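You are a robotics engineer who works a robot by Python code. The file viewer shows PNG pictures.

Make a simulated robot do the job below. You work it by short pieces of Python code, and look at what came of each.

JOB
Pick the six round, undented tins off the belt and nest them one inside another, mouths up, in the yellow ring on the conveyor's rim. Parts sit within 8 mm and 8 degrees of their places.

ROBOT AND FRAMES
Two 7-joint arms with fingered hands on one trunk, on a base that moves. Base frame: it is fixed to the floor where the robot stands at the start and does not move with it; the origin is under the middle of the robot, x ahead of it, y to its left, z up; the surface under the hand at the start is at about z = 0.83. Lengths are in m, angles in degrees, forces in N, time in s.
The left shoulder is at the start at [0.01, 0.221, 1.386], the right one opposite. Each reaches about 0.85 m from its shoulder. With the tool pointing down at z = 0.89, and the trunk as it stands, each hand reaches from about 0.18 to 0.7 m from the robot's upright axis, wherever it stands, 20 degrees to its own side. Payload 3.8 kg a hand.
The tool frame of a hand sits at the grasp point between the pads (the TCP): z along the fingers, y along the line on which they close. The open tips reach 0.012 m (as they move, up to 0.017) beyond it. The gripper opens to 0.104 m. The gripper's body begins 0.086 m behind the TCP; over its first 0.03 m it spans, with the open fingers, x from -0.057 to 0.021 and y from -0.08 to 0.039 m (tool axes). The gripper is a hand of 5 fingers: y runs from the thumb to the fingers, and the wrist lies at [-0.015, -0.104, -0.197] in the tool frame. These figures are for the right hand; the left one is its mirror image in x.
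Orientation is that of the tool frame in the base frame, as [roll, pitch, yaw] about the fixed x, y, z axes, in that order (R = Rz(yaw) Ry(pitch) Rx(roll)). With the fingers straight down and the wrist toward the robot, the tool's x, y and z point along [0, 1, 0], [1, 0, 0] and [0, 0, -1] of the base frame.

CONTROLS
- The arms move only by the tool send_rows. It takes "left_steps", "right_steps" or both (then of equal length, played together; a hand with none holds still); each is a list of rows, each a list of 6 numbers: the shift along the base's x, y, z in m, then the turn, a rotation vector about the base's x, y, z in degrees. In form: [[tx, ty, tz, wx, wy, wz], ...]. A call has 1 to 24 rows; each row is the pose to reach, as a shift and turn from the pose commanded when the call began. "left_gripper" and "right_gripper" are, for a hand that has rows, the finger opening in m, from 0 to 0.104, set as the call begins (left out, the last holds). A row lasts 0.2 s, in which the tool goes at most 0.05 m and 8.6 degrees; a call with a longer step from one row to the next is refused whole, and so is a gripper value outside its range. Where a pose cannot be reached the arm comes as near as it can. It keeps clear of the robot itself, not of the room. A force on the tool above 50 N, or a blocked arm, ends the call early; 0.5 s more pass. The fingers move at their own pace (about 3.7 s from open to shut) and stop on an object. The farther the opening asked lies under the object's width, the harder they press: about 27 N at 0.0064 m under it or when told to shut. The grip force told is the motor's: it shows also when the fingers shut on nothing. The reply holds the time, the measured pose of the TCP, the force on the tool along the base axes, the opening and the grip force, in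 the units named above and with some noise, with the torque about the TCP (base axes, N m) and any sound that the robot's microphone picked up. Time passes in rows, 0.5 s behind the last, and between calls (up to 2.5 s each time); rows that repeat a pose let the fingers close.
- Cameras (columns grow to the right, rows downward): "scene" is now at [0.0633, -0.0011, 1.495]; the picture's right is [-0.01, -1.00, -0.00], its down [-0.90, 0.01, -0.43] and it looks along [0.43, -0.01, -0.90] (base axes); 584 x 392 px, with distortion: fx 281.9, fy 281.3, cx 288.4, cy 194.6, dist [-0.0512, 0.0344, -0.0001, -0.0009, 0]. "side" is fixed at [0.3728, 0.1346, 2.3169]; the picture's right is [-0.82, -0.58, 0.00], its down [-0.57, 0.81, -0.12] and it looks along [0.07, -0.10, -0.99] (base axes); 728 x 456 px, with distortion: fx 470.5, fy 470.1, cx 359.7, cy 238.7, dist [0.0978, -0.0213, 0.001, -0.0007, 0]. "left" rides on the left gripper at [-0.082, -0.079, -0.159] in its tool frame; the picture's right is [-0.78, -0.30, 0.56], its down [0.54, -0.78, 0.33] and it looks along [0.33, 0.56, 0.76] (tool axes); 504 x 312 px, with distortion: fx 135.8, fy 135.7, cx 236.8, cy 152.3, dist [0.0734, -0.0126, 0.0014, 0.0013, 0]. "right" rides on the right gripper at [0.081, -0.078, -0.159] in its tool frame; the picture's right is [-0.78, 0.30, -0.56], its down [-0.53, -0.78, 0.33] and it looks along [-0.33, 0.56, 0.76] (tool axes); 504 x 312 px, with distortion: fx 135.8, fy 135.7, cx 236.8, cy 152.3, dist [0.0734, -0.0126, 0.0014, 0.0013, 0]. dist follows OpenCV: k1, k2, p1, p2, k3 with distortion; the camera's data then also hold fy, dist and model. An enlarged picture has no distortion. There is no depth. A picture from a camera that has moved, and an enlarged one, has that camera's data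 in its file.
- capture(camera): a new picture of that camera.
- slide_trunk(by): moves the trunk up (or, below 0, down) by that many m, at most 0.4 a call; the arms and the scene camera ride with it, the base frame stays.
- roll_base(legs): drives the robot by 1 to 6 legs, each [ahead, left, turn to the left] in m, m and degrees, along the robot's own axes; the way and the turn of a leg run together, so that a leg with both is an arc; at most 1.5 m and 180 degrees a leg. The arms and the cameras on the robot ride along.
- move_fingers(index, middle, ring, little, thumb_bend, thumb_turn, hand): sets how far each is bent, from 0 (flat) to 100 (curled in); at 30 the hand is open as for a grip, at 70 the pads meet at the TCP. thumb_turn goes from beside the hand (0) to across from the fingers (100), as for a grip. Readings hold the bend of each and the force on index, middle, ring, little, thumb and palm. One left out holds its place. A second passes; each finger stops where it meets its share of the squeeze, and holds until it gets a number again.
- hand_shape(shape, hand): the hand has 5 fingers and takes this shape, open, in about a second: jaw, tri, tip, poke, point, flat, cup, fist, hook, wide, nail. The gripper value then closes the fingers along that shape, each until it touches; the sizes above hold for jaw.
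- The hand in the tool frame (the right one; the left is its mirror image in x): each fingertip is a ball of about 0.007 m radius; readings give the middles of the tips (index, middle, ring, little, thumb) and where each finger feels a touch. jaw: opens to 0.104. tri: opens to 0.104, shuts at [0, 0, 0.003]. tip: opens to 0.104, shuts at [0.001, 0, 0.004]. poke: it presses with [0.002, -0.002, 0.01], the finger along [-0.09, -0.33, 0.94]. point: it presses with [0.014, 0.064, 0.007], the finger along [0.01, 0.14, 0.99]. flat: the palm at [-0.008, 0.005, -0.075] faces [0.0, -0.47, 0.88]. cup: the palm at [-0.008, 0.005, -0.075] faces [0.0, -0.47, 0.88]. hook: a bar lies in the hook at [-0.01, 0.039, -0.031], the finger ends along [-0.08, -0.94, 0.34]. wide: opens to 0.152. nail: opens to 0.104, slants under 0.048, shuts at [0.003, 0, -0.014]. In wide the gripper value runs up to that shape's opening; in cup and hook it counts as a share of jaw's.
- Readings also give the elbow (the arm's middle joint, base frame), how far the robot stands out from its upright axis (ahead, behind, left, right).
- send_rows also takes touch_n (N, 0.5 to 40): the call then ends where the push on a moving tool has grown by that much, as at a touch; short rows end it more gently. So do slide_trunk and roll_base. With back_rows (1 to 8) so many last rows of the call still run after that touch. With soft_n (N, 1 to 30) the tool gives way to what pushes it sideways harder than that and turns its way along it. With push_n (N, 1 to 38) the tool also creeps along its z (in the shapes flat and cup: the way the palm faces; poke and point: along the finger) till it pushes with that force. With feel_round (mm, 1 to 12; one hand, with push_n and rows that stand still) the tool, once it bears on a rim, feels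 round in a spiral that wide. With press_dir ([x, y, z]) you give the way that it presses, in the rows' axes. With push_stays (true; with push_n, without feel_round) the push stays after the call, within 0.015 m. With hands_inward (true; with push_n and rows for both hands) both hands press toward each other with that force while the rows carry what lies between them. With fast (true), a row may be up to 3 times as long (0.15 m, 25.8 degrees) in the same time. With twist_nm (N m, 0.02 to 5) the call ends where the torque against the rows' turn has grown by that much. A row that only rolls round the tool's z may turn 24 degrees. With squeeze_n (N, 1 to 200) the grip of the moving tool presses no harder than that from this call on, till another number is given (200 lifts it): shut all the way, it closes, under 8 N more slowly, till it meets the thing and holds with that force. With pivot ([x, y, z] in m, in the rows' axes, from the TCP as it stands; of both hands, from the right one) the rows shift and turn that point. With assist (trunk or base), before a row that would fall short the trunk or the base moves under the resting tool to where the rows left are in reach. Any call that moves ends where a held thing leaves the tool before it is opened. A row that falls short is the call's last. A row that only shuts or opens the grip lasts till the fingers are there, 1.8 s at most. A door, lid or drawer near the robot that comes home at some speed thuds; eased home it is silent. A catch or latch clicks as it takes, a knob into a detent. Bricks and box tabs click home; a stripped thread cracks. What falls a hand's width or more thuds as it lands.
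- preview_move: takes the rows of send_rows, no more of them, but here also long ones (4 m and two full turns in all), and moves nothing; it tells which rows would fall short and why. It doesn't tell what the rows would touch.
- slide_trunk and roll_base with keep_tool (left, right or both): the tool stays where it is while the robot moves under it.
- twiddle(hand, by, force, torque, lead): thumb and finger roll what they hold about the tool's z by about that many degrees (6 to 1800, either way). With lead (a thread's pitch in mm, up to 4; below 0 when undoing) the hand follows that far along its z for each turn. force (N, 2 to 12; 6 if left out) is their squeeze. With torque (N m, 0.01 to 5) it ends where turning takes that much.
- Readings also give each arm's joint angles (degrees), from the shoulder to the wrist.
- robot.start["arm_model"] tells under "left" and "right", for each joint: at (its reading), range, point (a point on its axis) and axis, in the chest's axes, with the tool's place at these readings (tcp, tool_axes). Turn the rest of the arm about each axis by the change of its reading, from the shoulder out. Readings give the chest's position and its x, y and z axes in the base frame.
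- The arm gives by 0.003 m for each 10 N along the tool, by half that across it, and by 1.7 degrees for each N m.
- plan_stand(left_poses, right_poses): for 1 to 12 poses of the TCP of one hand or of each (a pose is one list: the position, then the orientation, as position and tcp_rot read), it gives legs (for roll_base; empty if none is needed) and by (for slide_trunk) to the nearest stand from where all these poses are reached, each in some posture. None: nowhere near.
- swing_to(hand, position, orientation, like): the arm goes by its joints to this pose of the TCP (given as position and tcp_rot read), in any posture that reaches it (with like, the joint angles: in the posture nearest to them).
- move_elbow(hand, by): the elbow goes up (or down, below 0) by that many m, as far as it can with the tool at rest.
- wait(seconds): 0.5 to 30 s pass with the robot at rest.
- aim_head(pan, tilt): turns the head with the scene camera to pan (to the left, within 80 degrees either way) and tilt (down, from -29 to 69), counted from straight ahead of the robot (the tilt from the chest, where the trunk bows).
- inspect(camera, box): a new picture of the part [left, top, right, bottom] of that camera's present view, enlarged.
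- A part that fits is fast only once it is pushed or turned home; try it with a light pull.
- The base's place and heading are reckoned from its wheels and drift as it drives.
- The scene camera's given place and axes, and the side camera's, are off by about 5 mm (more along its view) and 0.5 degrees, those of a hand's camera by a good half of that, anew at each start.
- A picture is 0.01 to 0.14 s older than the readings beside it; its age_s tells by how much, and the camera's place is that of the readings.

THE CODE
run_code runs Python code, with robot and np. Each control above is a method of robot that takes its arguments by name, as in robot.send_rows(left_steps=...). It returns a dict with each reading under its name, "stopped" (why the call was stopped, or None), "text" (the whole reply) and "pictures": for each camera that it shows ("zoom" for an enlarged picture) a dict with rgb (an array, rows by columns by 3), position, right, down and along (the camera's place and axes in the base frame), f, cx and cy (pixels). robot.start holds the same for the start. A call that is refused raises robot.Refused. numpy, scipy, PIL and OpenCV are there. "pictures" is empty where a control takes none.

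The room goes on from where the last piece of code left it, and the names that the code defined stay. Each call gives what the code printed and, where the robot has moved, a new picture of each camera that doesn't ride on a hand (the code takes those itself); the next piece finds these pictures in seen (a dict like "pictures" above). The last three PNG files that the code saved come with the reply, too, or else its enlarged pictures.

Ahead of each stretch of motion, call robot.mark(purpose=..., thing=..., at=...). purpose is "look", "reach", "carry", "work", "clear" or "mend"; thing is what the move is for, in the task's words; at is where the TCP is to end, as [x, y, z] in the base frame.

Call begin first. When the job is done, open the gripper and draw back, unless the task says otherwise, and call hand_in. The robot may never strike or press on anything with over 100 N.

Request:
begin()

```text
The code runs in /workdir/runs/start0.
time: 0.0
left_position: [0.51, -0.0641, 1.2626]
left_tcp_rot: [180.0, 0.0, 90.0]
left_wrist_force: [-0.2, -0.8, 0.1]
left_torque: [0.02, 0.01, 0.02]
left_grip_width: 0.1039
left_gripper_force: 0.1
left_shape: jaw
left_bend: [30.0, 30.0, 30.0, 30.0, 30.0, 97.0]
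left_finger forces: [0.1, 0.0, 0.1, 0.1, 0.1, 0.0]
left_fingertips: [[-0.0063, 0.0586, 0.0032], [0.0102, 0.0583, 0.0033], [0.028, 0.0593, 0.0001], [0.0433, 0.0578, -0.0184], [0.0002, -0.0588, 0.0024]]
left_joint angles: [103.5, 13.7, -93.2, 89.0, -112.9, 81.3, -102.2]
left_elbow: [0.2924, 0.2628, 1.4499]
right_position: [0.337, -0.5189, 1.1806]
right_tcp_rot: [180.0, 0.0, 90.0]
right_wrist_force: [-0.4, -0.1, 0.7]
right_torque: [0.01, 0.03, 0.01]
right_grip_width: 0.1034
right_gripper_force: 0.0
right_shape: jaw
right_bend: [30.0, 30.0, 30.0, 30.0, 30.0, 97.0]
right_finger forces: [0.0, 0.1, 0.1, 0.0, 0.1, 0.0]
right_fingertips: [[0.0061, 0.0586, 0.0036], [-0.0108, 0.0587, 0.0044], [-0.0286, 0.0591, -0.0001], [-0.0431, 0.0571, -0.0186], [0.0, -0.0591, 0.0021]]
right_joint angles: [-18.3, 45.8, 50.7, 114.8, 63.6, -88.9, -10.9]
right_elbow: [-0.0319, -0.4471, 1.2055]
trunk travel left (down, up): [-0.456, 0.0]
robot x, y, heading: [-0.0025, -0.0002, 0.0]
stands out: [0.586, 0.324, 0.321, 0.582]
chest position: [-0.0305, -0.0001, 1.3855]
chest axes: [[1.0, 0.0, -0.0002], [0.0, 1.0, 0.0001], [0.0002, -0.0001, 1.0]]
head pan, tilt: [-0.8, 64.4]
at 0 s; pictures: scene, side
```

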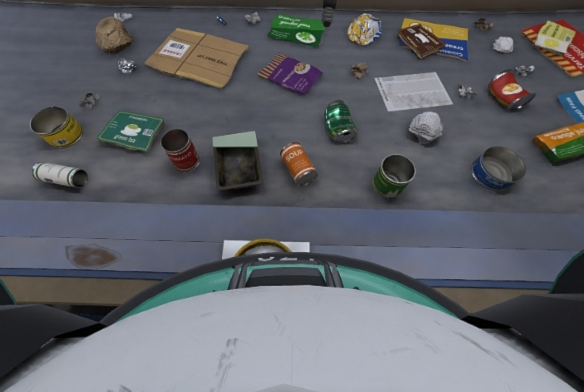

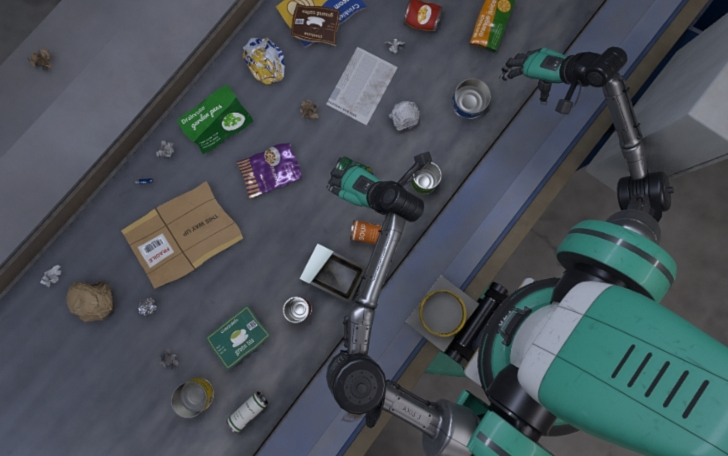

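```python
from PIL import Image
import cv2, json
print(robot.start.keys())
for k,v in robot.start['pictures'].items():
    print(k,{a:(b if a!='rgb' else b.shape) for a,b in v.items()})
print(robot.start['arm_model'])
def save(p,name,scale=1):
    im=Image.fromarray(np.asarray(p['rgb']).astype(np.uint8))
    if scale!=1: im=im.resize((int(im.width*scale),int(im.height*scale)),Image.LANCZOS)
    im.save(name)
r=robot.capture(camera='scene'); S0=r['pictures']['scene']; save(S0,'s0.png',2.5); print(r['text'])
r=robot.capture(camera='side'); D0=r['pictures']['side']; save(D0,'d0.png',2)
```

```text
dict_keys(['stopped', 'text', 'time', 'left_position', 'left_tcp_rot', 'left_wrist_force', 'left_torque', 'left_grip_width', 'left_gripper_force', 'left_shape', 'left_bend', 'left_finger forces', 'left_fingertips', 'left_joint angles', 'left_elbow', 'right_position', 'right_tcp_rot', 'right_wrist_force', 'right_torque', 'right_grip_width', 'right_gripper_force', 'right_shape', 'right_bend', 'right_finger forces', 'right_fingertips', 'right_joint angles', 'right_elbow', 'trunk travel left (down, up)', 'robot x, y, heading', 'stands out', 'chest position', 'chest axes', 'head pan, tilt', 'pictures', 'arm_model'])
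scene {'position': array([ 6.330e-02, -1.100e-03,  1.495e+00]), 'right': array([-1.320e-02, -9.999e-01, -1.000e-04]), 'down': array([-0.9017,  0.0119, -0.4322]), 'along': array([ 0.4321, -0.0056, -0.9018]), 'f': 281.9, 'cx': 288.4, 'cy': 194.6, 'fy': 281.3, 'dist': array([-0.0512,  0.0344, -0.0001, -0.0009,  0.    ]), 'model': 'radial', 'age_s': 0.088, 'rgb': (392, 584, 3)}
right {'position': array([ 0.2596, -0.4389,  1.3395]), 'right': array([ 0.2959, -0.7767,  0.5559]), 'down': array([-0.7767, -0.5345, -0.3333]), 'along': array([ 0.556 , -0.3332, -0.7615]), 'f': 135.8, 'cx': 236.8, 'cy': 152.3, 'fy': 135.7, 'dist': array([ 0.0734, -0.0126,  0.0014,  0.0013,  0.    ]), 'model': 'radial', 'age_s': 0.092, 'rgb': (312, 504, 3)}
left {'position': array([ 0.432 , -0.1448,  1.4228]), 'right': array([-0.2965, -0.7763, -0.5563]), 'down': array([-0.7773,  0.5346, -0.3317]), 'along': array([ 0.5549,  0.3341, -0.7618]), 'f': 135.8, 'cx': 236.8, 'cy': 152.3, 'fy': 135.7, 'dist': array([ 0.0734, -0.0126,  0.0014,  0.0013,  0.    ]), 'model': 'radial', 'age_s': 0.072, 'rgb': (312, 504, 3)}
side {'position': array([0.3728, 0.1346, 2.3169]), 'right': array([-0.8158, -0.5783,  0.    ]), 'down': array([-0.5744,  0.8102, -0.1168]), 'along': array([ 0.0676, -0.0953, -0.9932]), 'f': 470.5, 'cx': 359.7, 'cy': 238.7, 'fy': 470.1, 'dist': array([ 0.0978, -0.0213,  0.001 , -0.0007,  0.    ]), 'model': 'radial', 'age_s': 0.086, 'rgb': (456, 728, 3)}
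{'left': {'at': [103.55, 13.67, -93.2, 89.04, -112.87, 81.27, -102.24], 'range': [[-66.0, 170.0], [-23.0, 147.0], [-147.0, 147.0], [2.0, 144.0], [-164.0, 164.0], [-115.0, 115.0], [-172.0, 172.0]], 'point': [[0.0398, 0.1523, 0.0002], [0.0398, 0.2213, 0.0002], [0.1226, 0.242, 0.0202], [0.3228, 0.2616, 0.0668], [0.3777, 0.1677, 0.074], [0.4353, -0.0478, 0.0752], [0.4684, -0.0478, 0.0312]], 'axis': [[0.0, -1.0, 0.0001], [-0.2344, 0.0001, 0.9721], [-0.9446, -0.2364, -0.2277], [0.2212, 0.0541, -0.9737], [-0.2582, 0.9661, -0.005], [0.7805, 0.2117, 0.5882], [-0.6019, 0.0004, 0.7986]], 'slides': [False, False, False, False, False, False, False], 'tcp': [0.5398, -0.0628, -0.1221], 'tool_axes': [[0.0005, 1.0, -0.0001], [1.0, -0.0005, 0.0001], [0.0001, -0.0001, -1.0]]}, 'right': {'at': [-18.34, 45.84, 50.74, 114.8, 63.56, -88.88, -10.89], 'range': [[-66.0, 170.0], [-23.0, 147.0], [-147.0, 147.0], [2.0, 144.0], [-164.0, 164.0], [-115.0, 115.0], [-172.0, 172.0]], 'point': [[0.0398, -0.1519, 0.0003], [0.0398, -0.2209, 0.0003], [0.0206, -0.2838, -0.0576], [-0.0012, -0.4464, -0.1831], [0.086, -0.4922, -0.1364], [0.2635, -0.5342, -0.0081], [0.2966, -0.5342, -0.052]], 'axis': [[0.0, -1.0, 0.0001], [-0.9493, 0.0, 0.3145], [-0.2191, -0.7175, -0.6612], [-0.5922, -0.4408, 0.6745], [0.7958, -0.1887, 0.5753], [-0.1506, -0.982, -0.1138], [0.6019, 0.0002, -0.7985]], 'slides': [False, False, False, False, False, False, False], 'tcp': [0.368, -0.5192, -0.2053], 'tool_axes': [[-0.0002, 1.0, 0.0001], [1.0, 0.0002, 0.0002], [0.0002, 0.0001, -1.0]]}}
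taken
at 0 s; pictures: s0.png, d0.png
```

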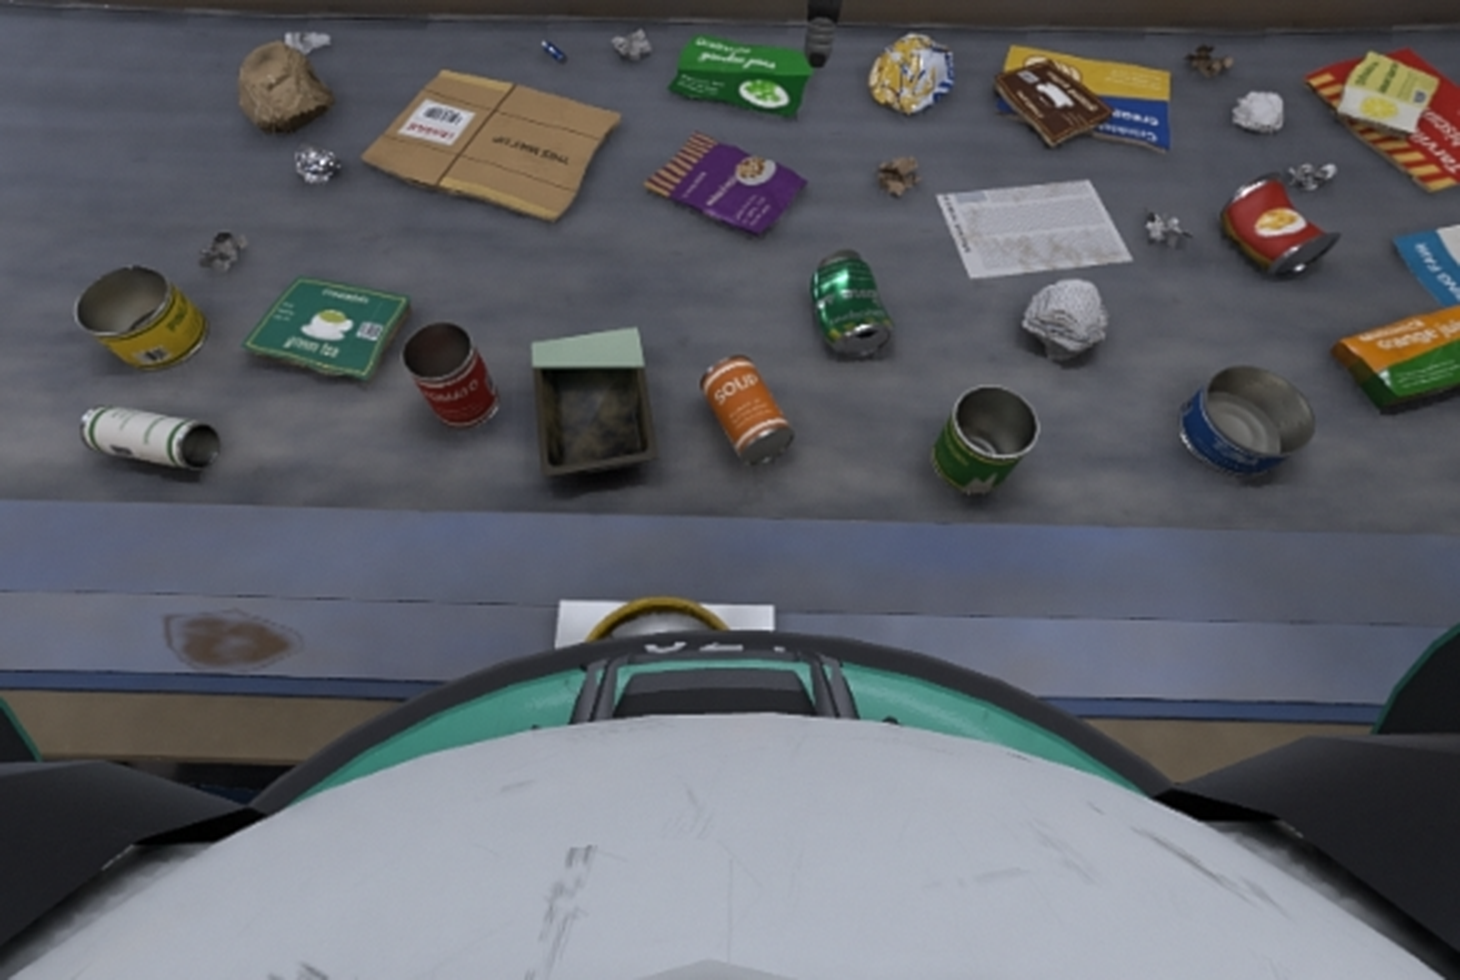

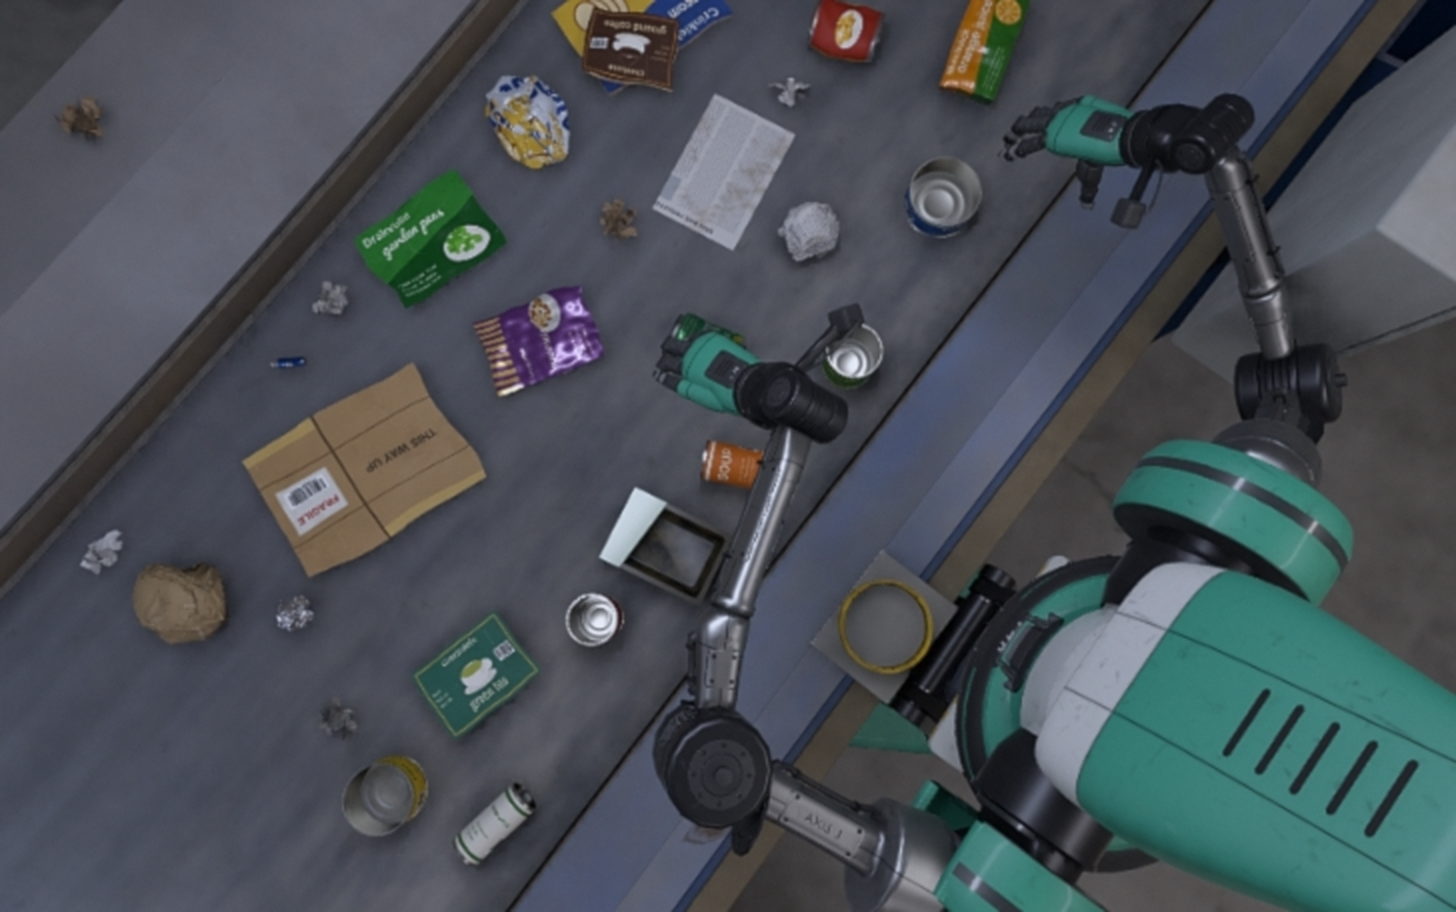

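```python
Z={}
def zoom(cam,cx,cy,h,key=None):
    W,H={'scene':(584,392),'side':(728,456),'left':(504,312),'right':(504,312)}[cam]
    w=h*W/H
    l=min(max(cx-w,0),W-2*w); t=min(max(cy-h,0),H-2*h)
    r=robot.inspect(camera=cam,box=[float(l),float(t),float(l+2*w),float(t+2*h)])
    p=r['pictures']['zoom']
    if key: Z[key]=p
    return p
sc={'yellow':(56,126),'white':(60,175),'red':(180,150),'orange':(299,163),'green':(394,176),'blue':(499,168),'ring':(265,255)}
sd={'yellow':(192,398),'white':(247,411),'red':(297,310),'orange':(367,232),'green':(427,178),'blue':(472,98),'ring':(443,313)}
for k,v in sc.items(): p=zoom('scene',*v,33,'s_'+k)
print({a:(b if a!='rgb' else b.shape) for a,b in p.items()})
for k,v in sd.items(): p=zoom('side',*v,38,'d_'+k)
print({a:(b if a!='rgb' else b.shape) for a,b in p.items()})
def mont(keys,name,cols=2):
    ims=[Image.fromarray(np.asarray(Z[k]['rgb']).astype(np.uint8)) for k in keys]
    w=max(i.width for i in ims);h=max(i.height for i in ims)
    M=Image.new('RGB',(w*cols,h*((len(ims)+cols-1)//cols)))
    for n,i in enumerate(ims): M.paste(i,((n%cols)*w,(n//cols)*h))
    M.save(name)
mont(['s_blue','d_blue','s_yellow','d_yellow'],'m1.png')
mont(['s_green','d_green','s_red','d_red'],'m2.png')
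mont(['s_orange','d_orange','s_white','d_white'],'m3.png')
```

```text
{'position': array([ 6.330e-02, -1.100e-03,  1.495e+00]), 'right': array([-1.320e-02, -9.999e-01, -1.000e-04]), 'down': array([-0.9017,  0.0119, -0.4322]), 'along': array([ 0.4321, -0.0056, -0.9018]), 'f': 1652.4, 'cx': 430.0, 'cy': -161.3, 'age_s': 0.088, 'rgb': (391, 584, 3)}
{'position': array([0.3728, 0.1346, 2.3169]), 'right': array([-0.8158, -0.5783,  0.    ]), 'down': array([-0.5744,  0.8102, -0.1168]), 'along': array([ 0.0676, -0.0953, -0.9932]), 'f': 2818.0, 'cx': -130.9, 'cy': -215.7, 'age_s': 0.086, 'rgb': (453, 728, 3)}
at 0 s; pictures: m1.png, m2.png, m3.png
```

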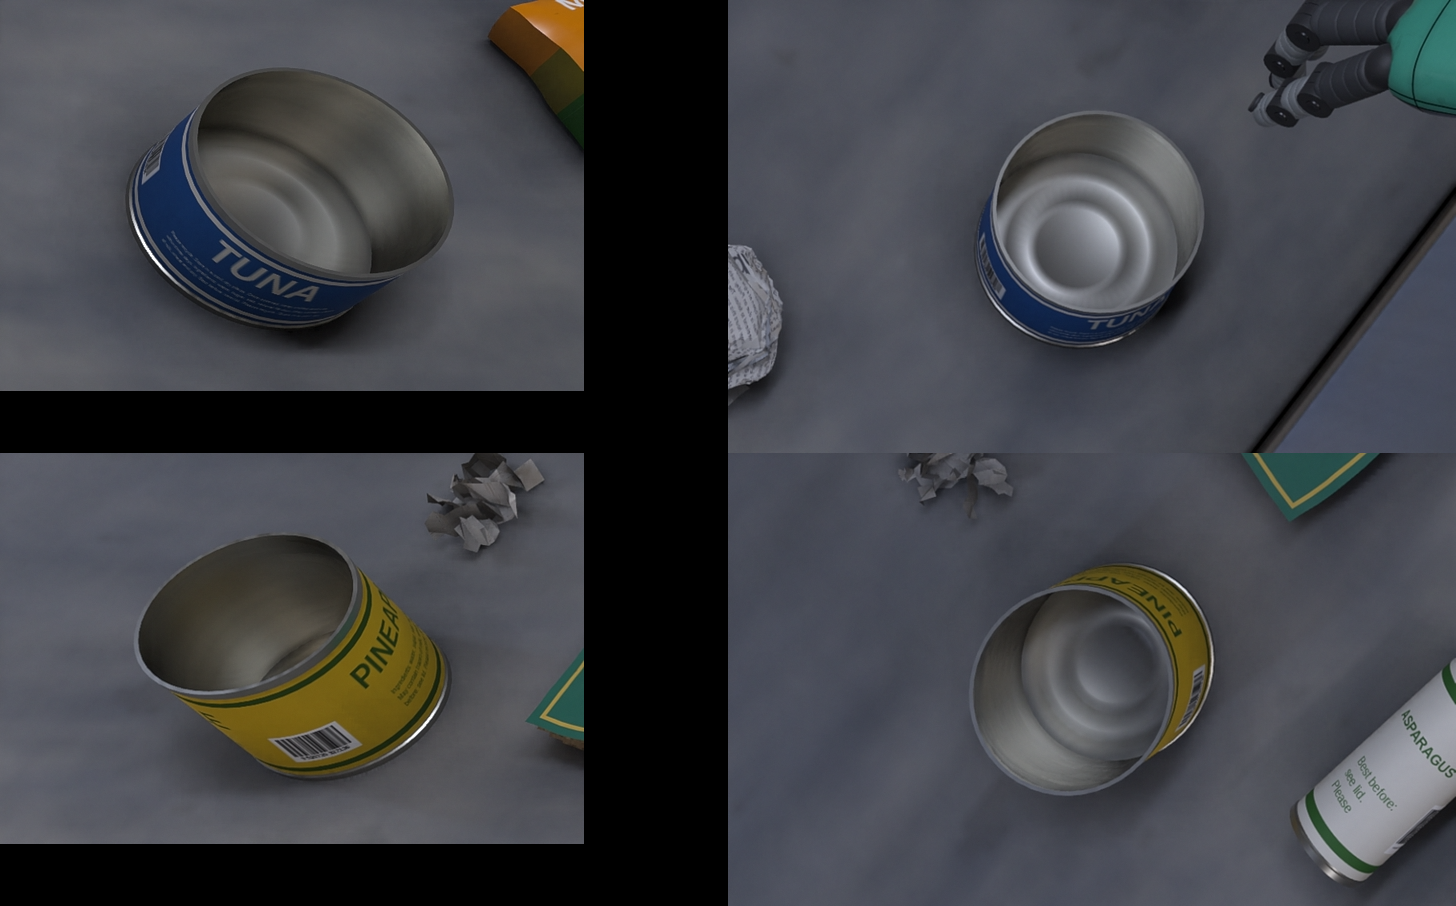

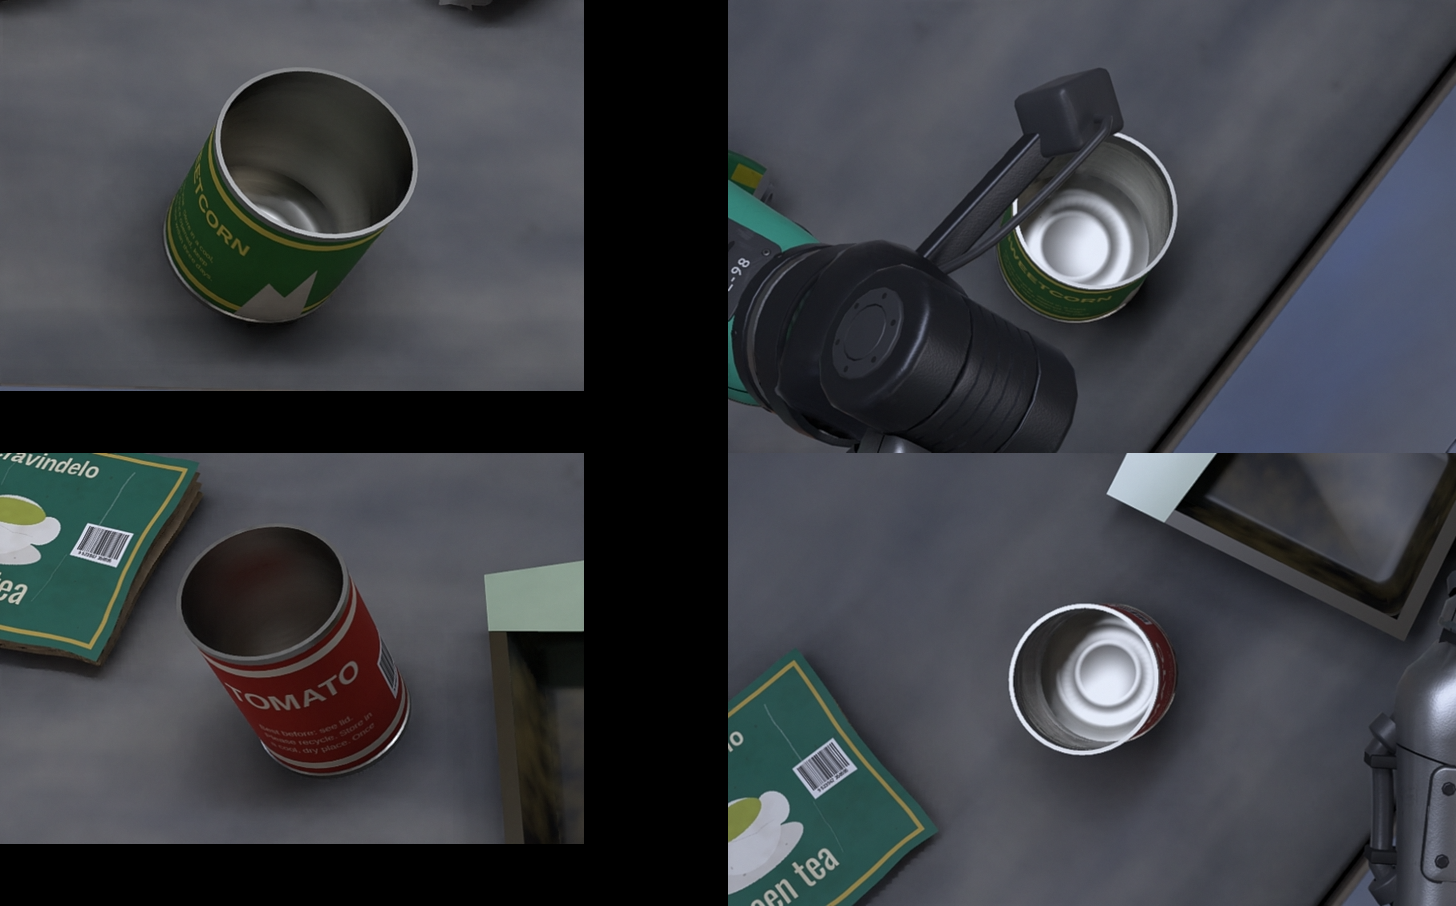

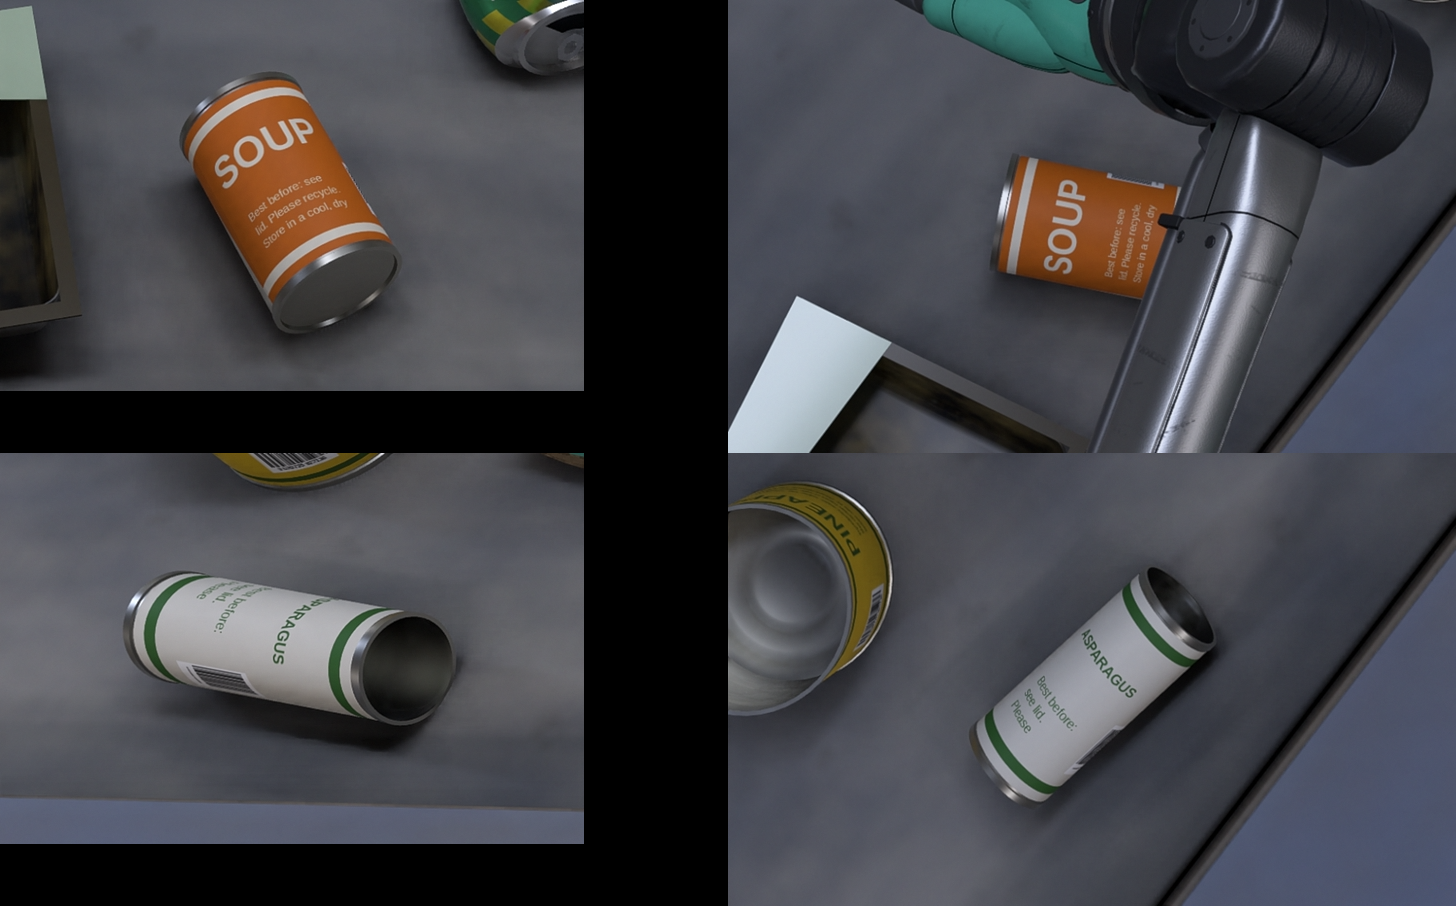

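```python
from scipy.optimize import least_squares
from scipy.spatial.transform import Rotation as Rot
from scipy import ndimage as ndi
def proj(p,X):
    X=np.atleast_2d(X)-np.asarray(p['position'])
    z=X@np.asarray(p['along']); x=X@np.asarray(p['right'])/z; y=X@np.asarray(p['down'])/z
    if 'dist' in p and p['dist'] is not None:
        k1,k2,p1,p2,k3=p['dist']; r2=x*x+y*y; d=1+k1*r2+k2*r2**2+k3*r2**3
        x,y=x*d+2*p1*x*y+p2*(r2+2*x*x), y*d+p1*(r2+2*y*y)+2*p2*x*y
    return np.c_[p['cx']+p['f']*x,p['cy']+p.get('fy',p['f'])*y]
def ray(p,uv):
    uv=np.atleast_2d(np.asarray(uv,float))
    if 'dist' in p and p['dist'] is not None:
        K=np.array([[p['f'],0,p['cx']],[0,p.get('fy',p['f']),p['cy']],[0,0,1]])
        n=cv2.undistortPointsIter(uv.reshape(-1,1,2),K,np.asarray(p['dist'],float),None,None,(3,50,1e-9)).reshape(-1,2)
    else: n=(uv-[p['cx'],p['cy']])/p['f']
    d=n[:,:1]*np.asarray(p['right'])+n[:,1:]*np.asarray(p['down'])+np.asarray(p['along'])
    return d/np.linalg.norm(d,axis=1,keepdims=True)
def onz(p,uv,z):
    d=ray(p,uv); o=np.asarray(p['position']); return o+d*((z-o[2])/d[:,2])[:,None]
def tri(obs):
    A=np.zeros((3,3));b=np.zeros(3)
    for p,uv in obs:
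        d=ray(p,uv)[0]; M=np.eye(3)-np.outer(d,d); A+=M; b+=M@np.asarray(p['position'])
    X=np.linalg.solve(A,b)
    return X,[np.linalg.norm(np.cross(X-p['position'],ray(p,uv)[0])) for p,uv in obs]
def circ(c,r,n=np.array([0,0,1.]),N=120):
    n=np.asarray(n,float);n=n/np.linalg.norm(n)
    a=np.cross(n,[0,0,1.]) if abs(n[2])<.9 else np.cross([0,1.,0],n); a/=np.linalg.norm(a); b=np.cross(n,a)
    t=np.linspace(0,2*np.pi,N,endpoint=False)
    return np.asarray(c)+r*(np.outer(np.cos(t),a)+np.outer(np.sin(t),b))
def fitc(P):
    A=np.c_[2*P[:,0],2*P[:,1],np.ones(len(P))]; s=np.linalg.lstsq(A,(P[:,:2]**2).sum(1),rcond=None)[0]
    r=np.sqrt(s[2]+s[0]**2+s[1]**2); return s[0],s[1],r,np.std(np.hypot(P[:,0]-s[0],P[:,1]-s[1]))
pts={'s_blue':[(280,68),(454,205),(370,281),(191,135),(400,112),(245,230)],
'd_blue':[(1098-728,110),(1204-728,213),(1098-728,316),(992-728,208)],
's_yellow':[(135,642-453),(290,533-453),(360,585-453),(210,697-453),(200,560-453),(300,668-453)],
'd_yellow':[(970-728,694-453),(1072-728,585-453),(1175-728,688-453),(1070-728,796-453)],
's_green':[(298,67),(418,165),(338,239),(216,138)],
'd_green':[(1177-728,210),(1095-728,291),(1012-728,210),(1135-728,137)],
's_red':[(177,603-453),(275,523-453),(348,578-453),(250,659-453)],
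'd_red':[(1009-728,679-453),(1085-728,603-453),(1160-728,679-453),(1085-728,755-453)]}
bot={'s_blue':[(126,200),(165,280),(285,331),(220,316),(140,250)],'d_blue':[(975-728,248),(1080-728,349),(1005-728,318),(1140-728,330)],
's_yellow':[(451,675-453),(420,742-453),(320,781-453),(375,769-453)],'d_yellow':[(1215-728,660-453),(1125-728,563-453),(1190-728,593-453),(1195-728,722-453)],
's_green':[(163,238),(190,295),(268,324),(230,317)],'s_red':[(410,710-453),(385,757-453),(320,777-453),(280,766-453)]}
for k in ['blue','yellow','green','red']:
    print(k)
    for z in [.86,.88,.9,.92,.94]:
        print(z,np.round(fitc(onz(Z['s_'+k],pts['s_'+k],z)),4),np.round(fitc(onz(Z['d_'+k],pts['d_'+k],z)),4))
    for c in 'sd':
        if c+'_'+k in bot: print('bot',c,np.round(fitc(onz(Z[c+'_'+k],bot[c+'_'+k],.83)),4))
save(Z['d_ring'],'a.png',1.5); save(Z['s_ring'],'b.png',1.5)
im=np.concatenate([robot.start['pictures']['left']['rgb'],robot.start['pictures']['right']['rgb']],0); save({'rgb':im},'c.png',2)
```

```text
blue
0.86 [ 0.4524 -0.5865  0.0568  0.0008] [ 4.433e-01 -5.889e-01  5.720e-02  4.000e-04]
0.88 [ 0.4402 -0.5681  0.055   0.0008] [ 4.424e-01 -5.789e-01  5.650e-02  4.000e-04]
0.9 [ 0.4279 -0.5496  0.0532  0.0007] [ 4.414e-01 -5.690e-01  5.570e-02  4.000e-04]
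0.92 [ 0.4157 -0.5312  0.0514  0.0007] [ 4.404e-01 -5.591e-01  5.490e-02  4.000e-04]
0.94 [ 0.4034 -0.5128  0.0496  0.0007] [ 4.395e-01 -5.492e-01  5.410e-02  4.000e-04]
bot s [ 4.400e-01 -5.672e-01  5.470e-02  3.000e-04]
bot d [ 0.442  -0.5795  0.056   0.    ]
yellow
0.86 [0.6186 0.6889 0.0514 0.0007] [0.605  0.6717 0.0509 0.    ]
0.88 [0.6012 0.6672 0.0497 0.0007] [0.6018 0.6643 0.0502 0.    ]
0.9 [5.837e-01 6.455e-01 4.810e-02 6.000e-04] [0.5986 0.657  0.0495 0.    ]
0.92 [5.662e-01 6.237e-01 4.650e-02 6.000e-04] [0.5954 0.6496 0.0488 0.    ]
0.94 [5.487e-01 6.020e-01 4.490e-02 6.000e-04] [0.5922 0.6422 0.0481 0.    ]
bot s [5.857e-01 6.476e-01 4.640e-02 3.000e-04]
bot d [5.992e-01 6.592e-01 4.970e-02 1.000e-04]
green
0.86 [ 4.411e-01 -2.967e-01  4.500e-02  1.000e-04] [ 0.4151 -0.294   0.0442  0.0005]
0.88 [ 4.292e-01 -2.874e-01  4.350e-02  1.000e-04] [ 0.4145 -0.2881  0.0436  0.0005]
0.9 [ 4.173e-01 -2.780e-01  4.210e-02  1.000e-04] [ 0.4139 -0.2822  0.043   0.0005]
0.92 [ 4.054e-01 -2.687e-01  4.070e-02  1.000e-04] [ 0.4134 -0.2763  0.0424  0.0005]
0.94 [ 3.935e-01 -2.594e-01  3.930e-02  1.000e-04] [ 4.128e-01 -2.704e-01  4.180e-02  4.000e-04]
bot s [ 4.090e-01 -2.707e-01  3.960e-02  3.000e-04]
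red
0.86 [5.411e-01 3.083e-01 3.970e-02 2.000e-04] [5.044e-01 2.852e-01 3.850e-02 1.000e-04]
0.88 [5.260e-01 2.986e-01 3.840e-02 2.000e-04] [5.026e-01 2.832e-01 3.800e-02 1.000e-04]
0.9 [5.110e-01 2.889e-01 3.720e-02 2.000e-04] [5.008e-01 2.811e-01 3.750e-02 1.000e-04]
0.92 [4.959e-01 2.791e-01 3.590e-02 2.000e-04] [4.989e-01 2.790e-01 3.700e-02 1.000e-04]
0.94 [4.809e-01 2.694e-01 3.470e-02 2.000e-04] [4.971e-01 2.770e-01 3.640e-02 1.000e-04]
bot s [0.4904 0.2765 0.0356 0.0005]
at 0 s; pictures: a.png, b.png, c.png
```

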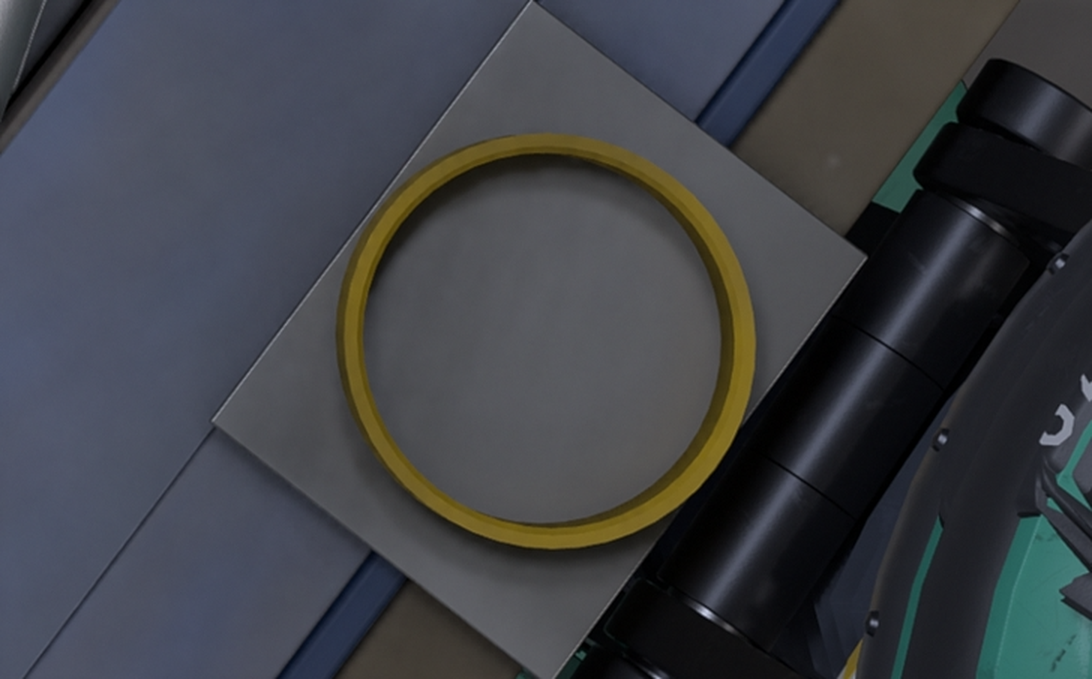

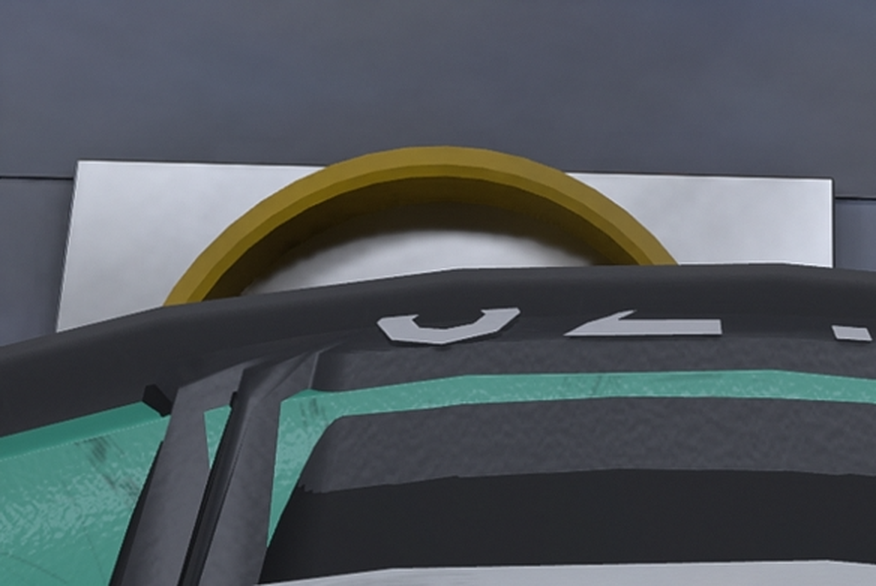

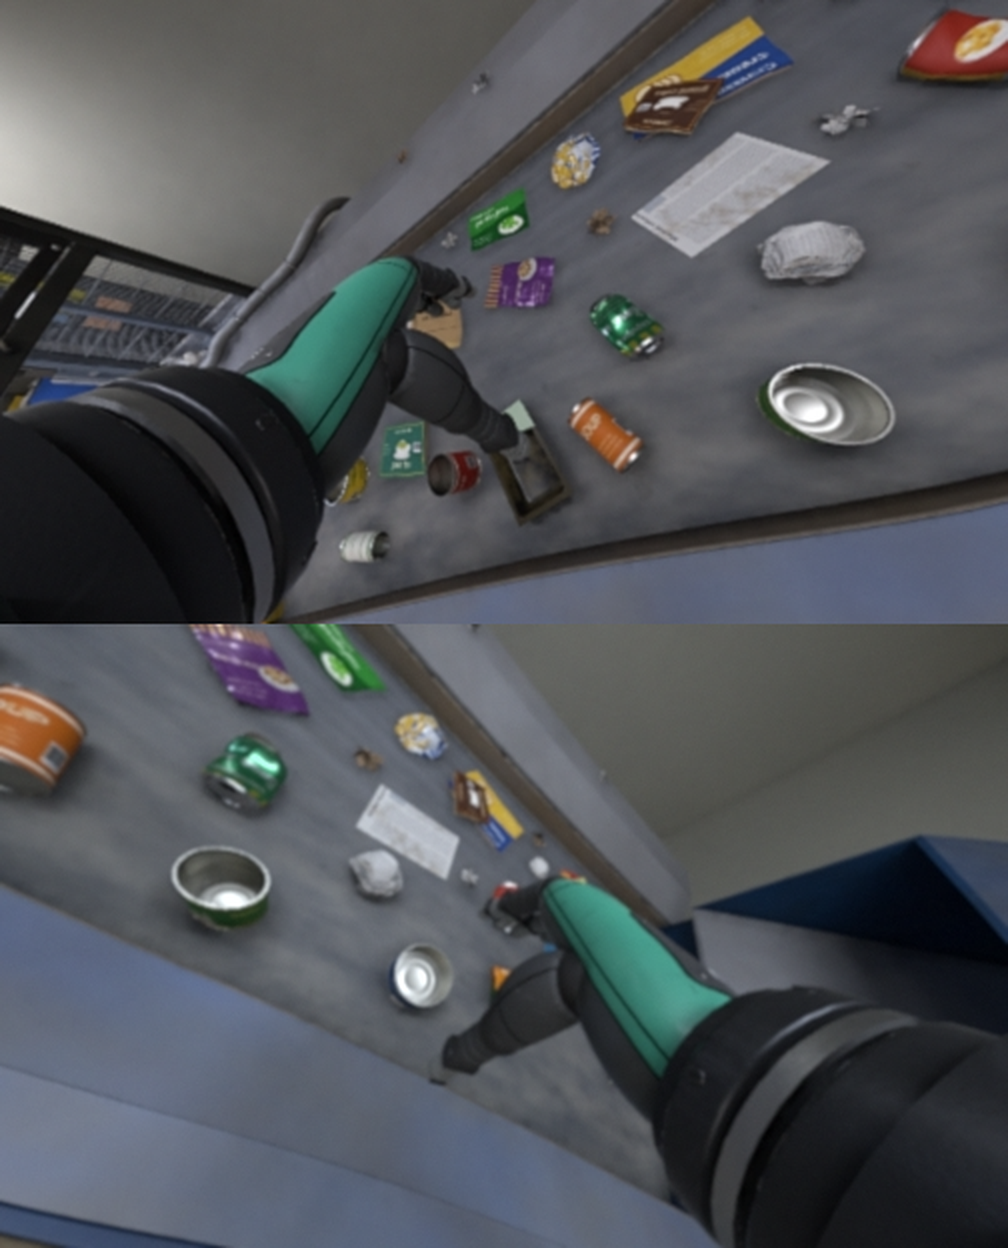

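```python
def zoomat(cam,X,h,key,ref=None):
    if ref is None: ref=robot.capture(camera=cam)['pictures'][cam]
    u=proj(ref,X)[0]
    return zoom(cam,u[0],u[1],h,key)
zoomat('right',[.44,-.57,.86],28,'r_blue'); zoomat('right',[.41,-.275,.88],30,'r_green')
zoomat('left',[.41,-.275,.88],30,'l_green'); zoomat('left',[.495,.278,.88],26,'l_red')
zoomat('left',[.45,-.03,.86],26,'l_orange'); zoomat('left',[.44,.6,.855],26,'l_white')
mont(['r_blue','r_green','l_green','l_red','l_orange','l_white'],'m1.png')
for c in ['scene','side','left','right']:
    zoomat(c,[.72,-.39,.83],{'scene':33,'side':45,'left':40,'right':30}[c],c+'_paper')
mont([c+'_paper' for c in ['scene','side','left','right']],'m2.png')
zoomat('side',robot.start['right_position'],38,'d_rh');zoomat('side',robot.start['left_position'],38,'d_lh')
zoomat('right',robot.start['right_position'],65,'r_rh');zoomat('left',robot.start['left_position'],65,'l_lh')
mont(['d_rh','d_lh','r_rh','l_lh'],'m3.png')
```

```text
at 0 s; pictures: m1.png, m2.png, m3.png
```

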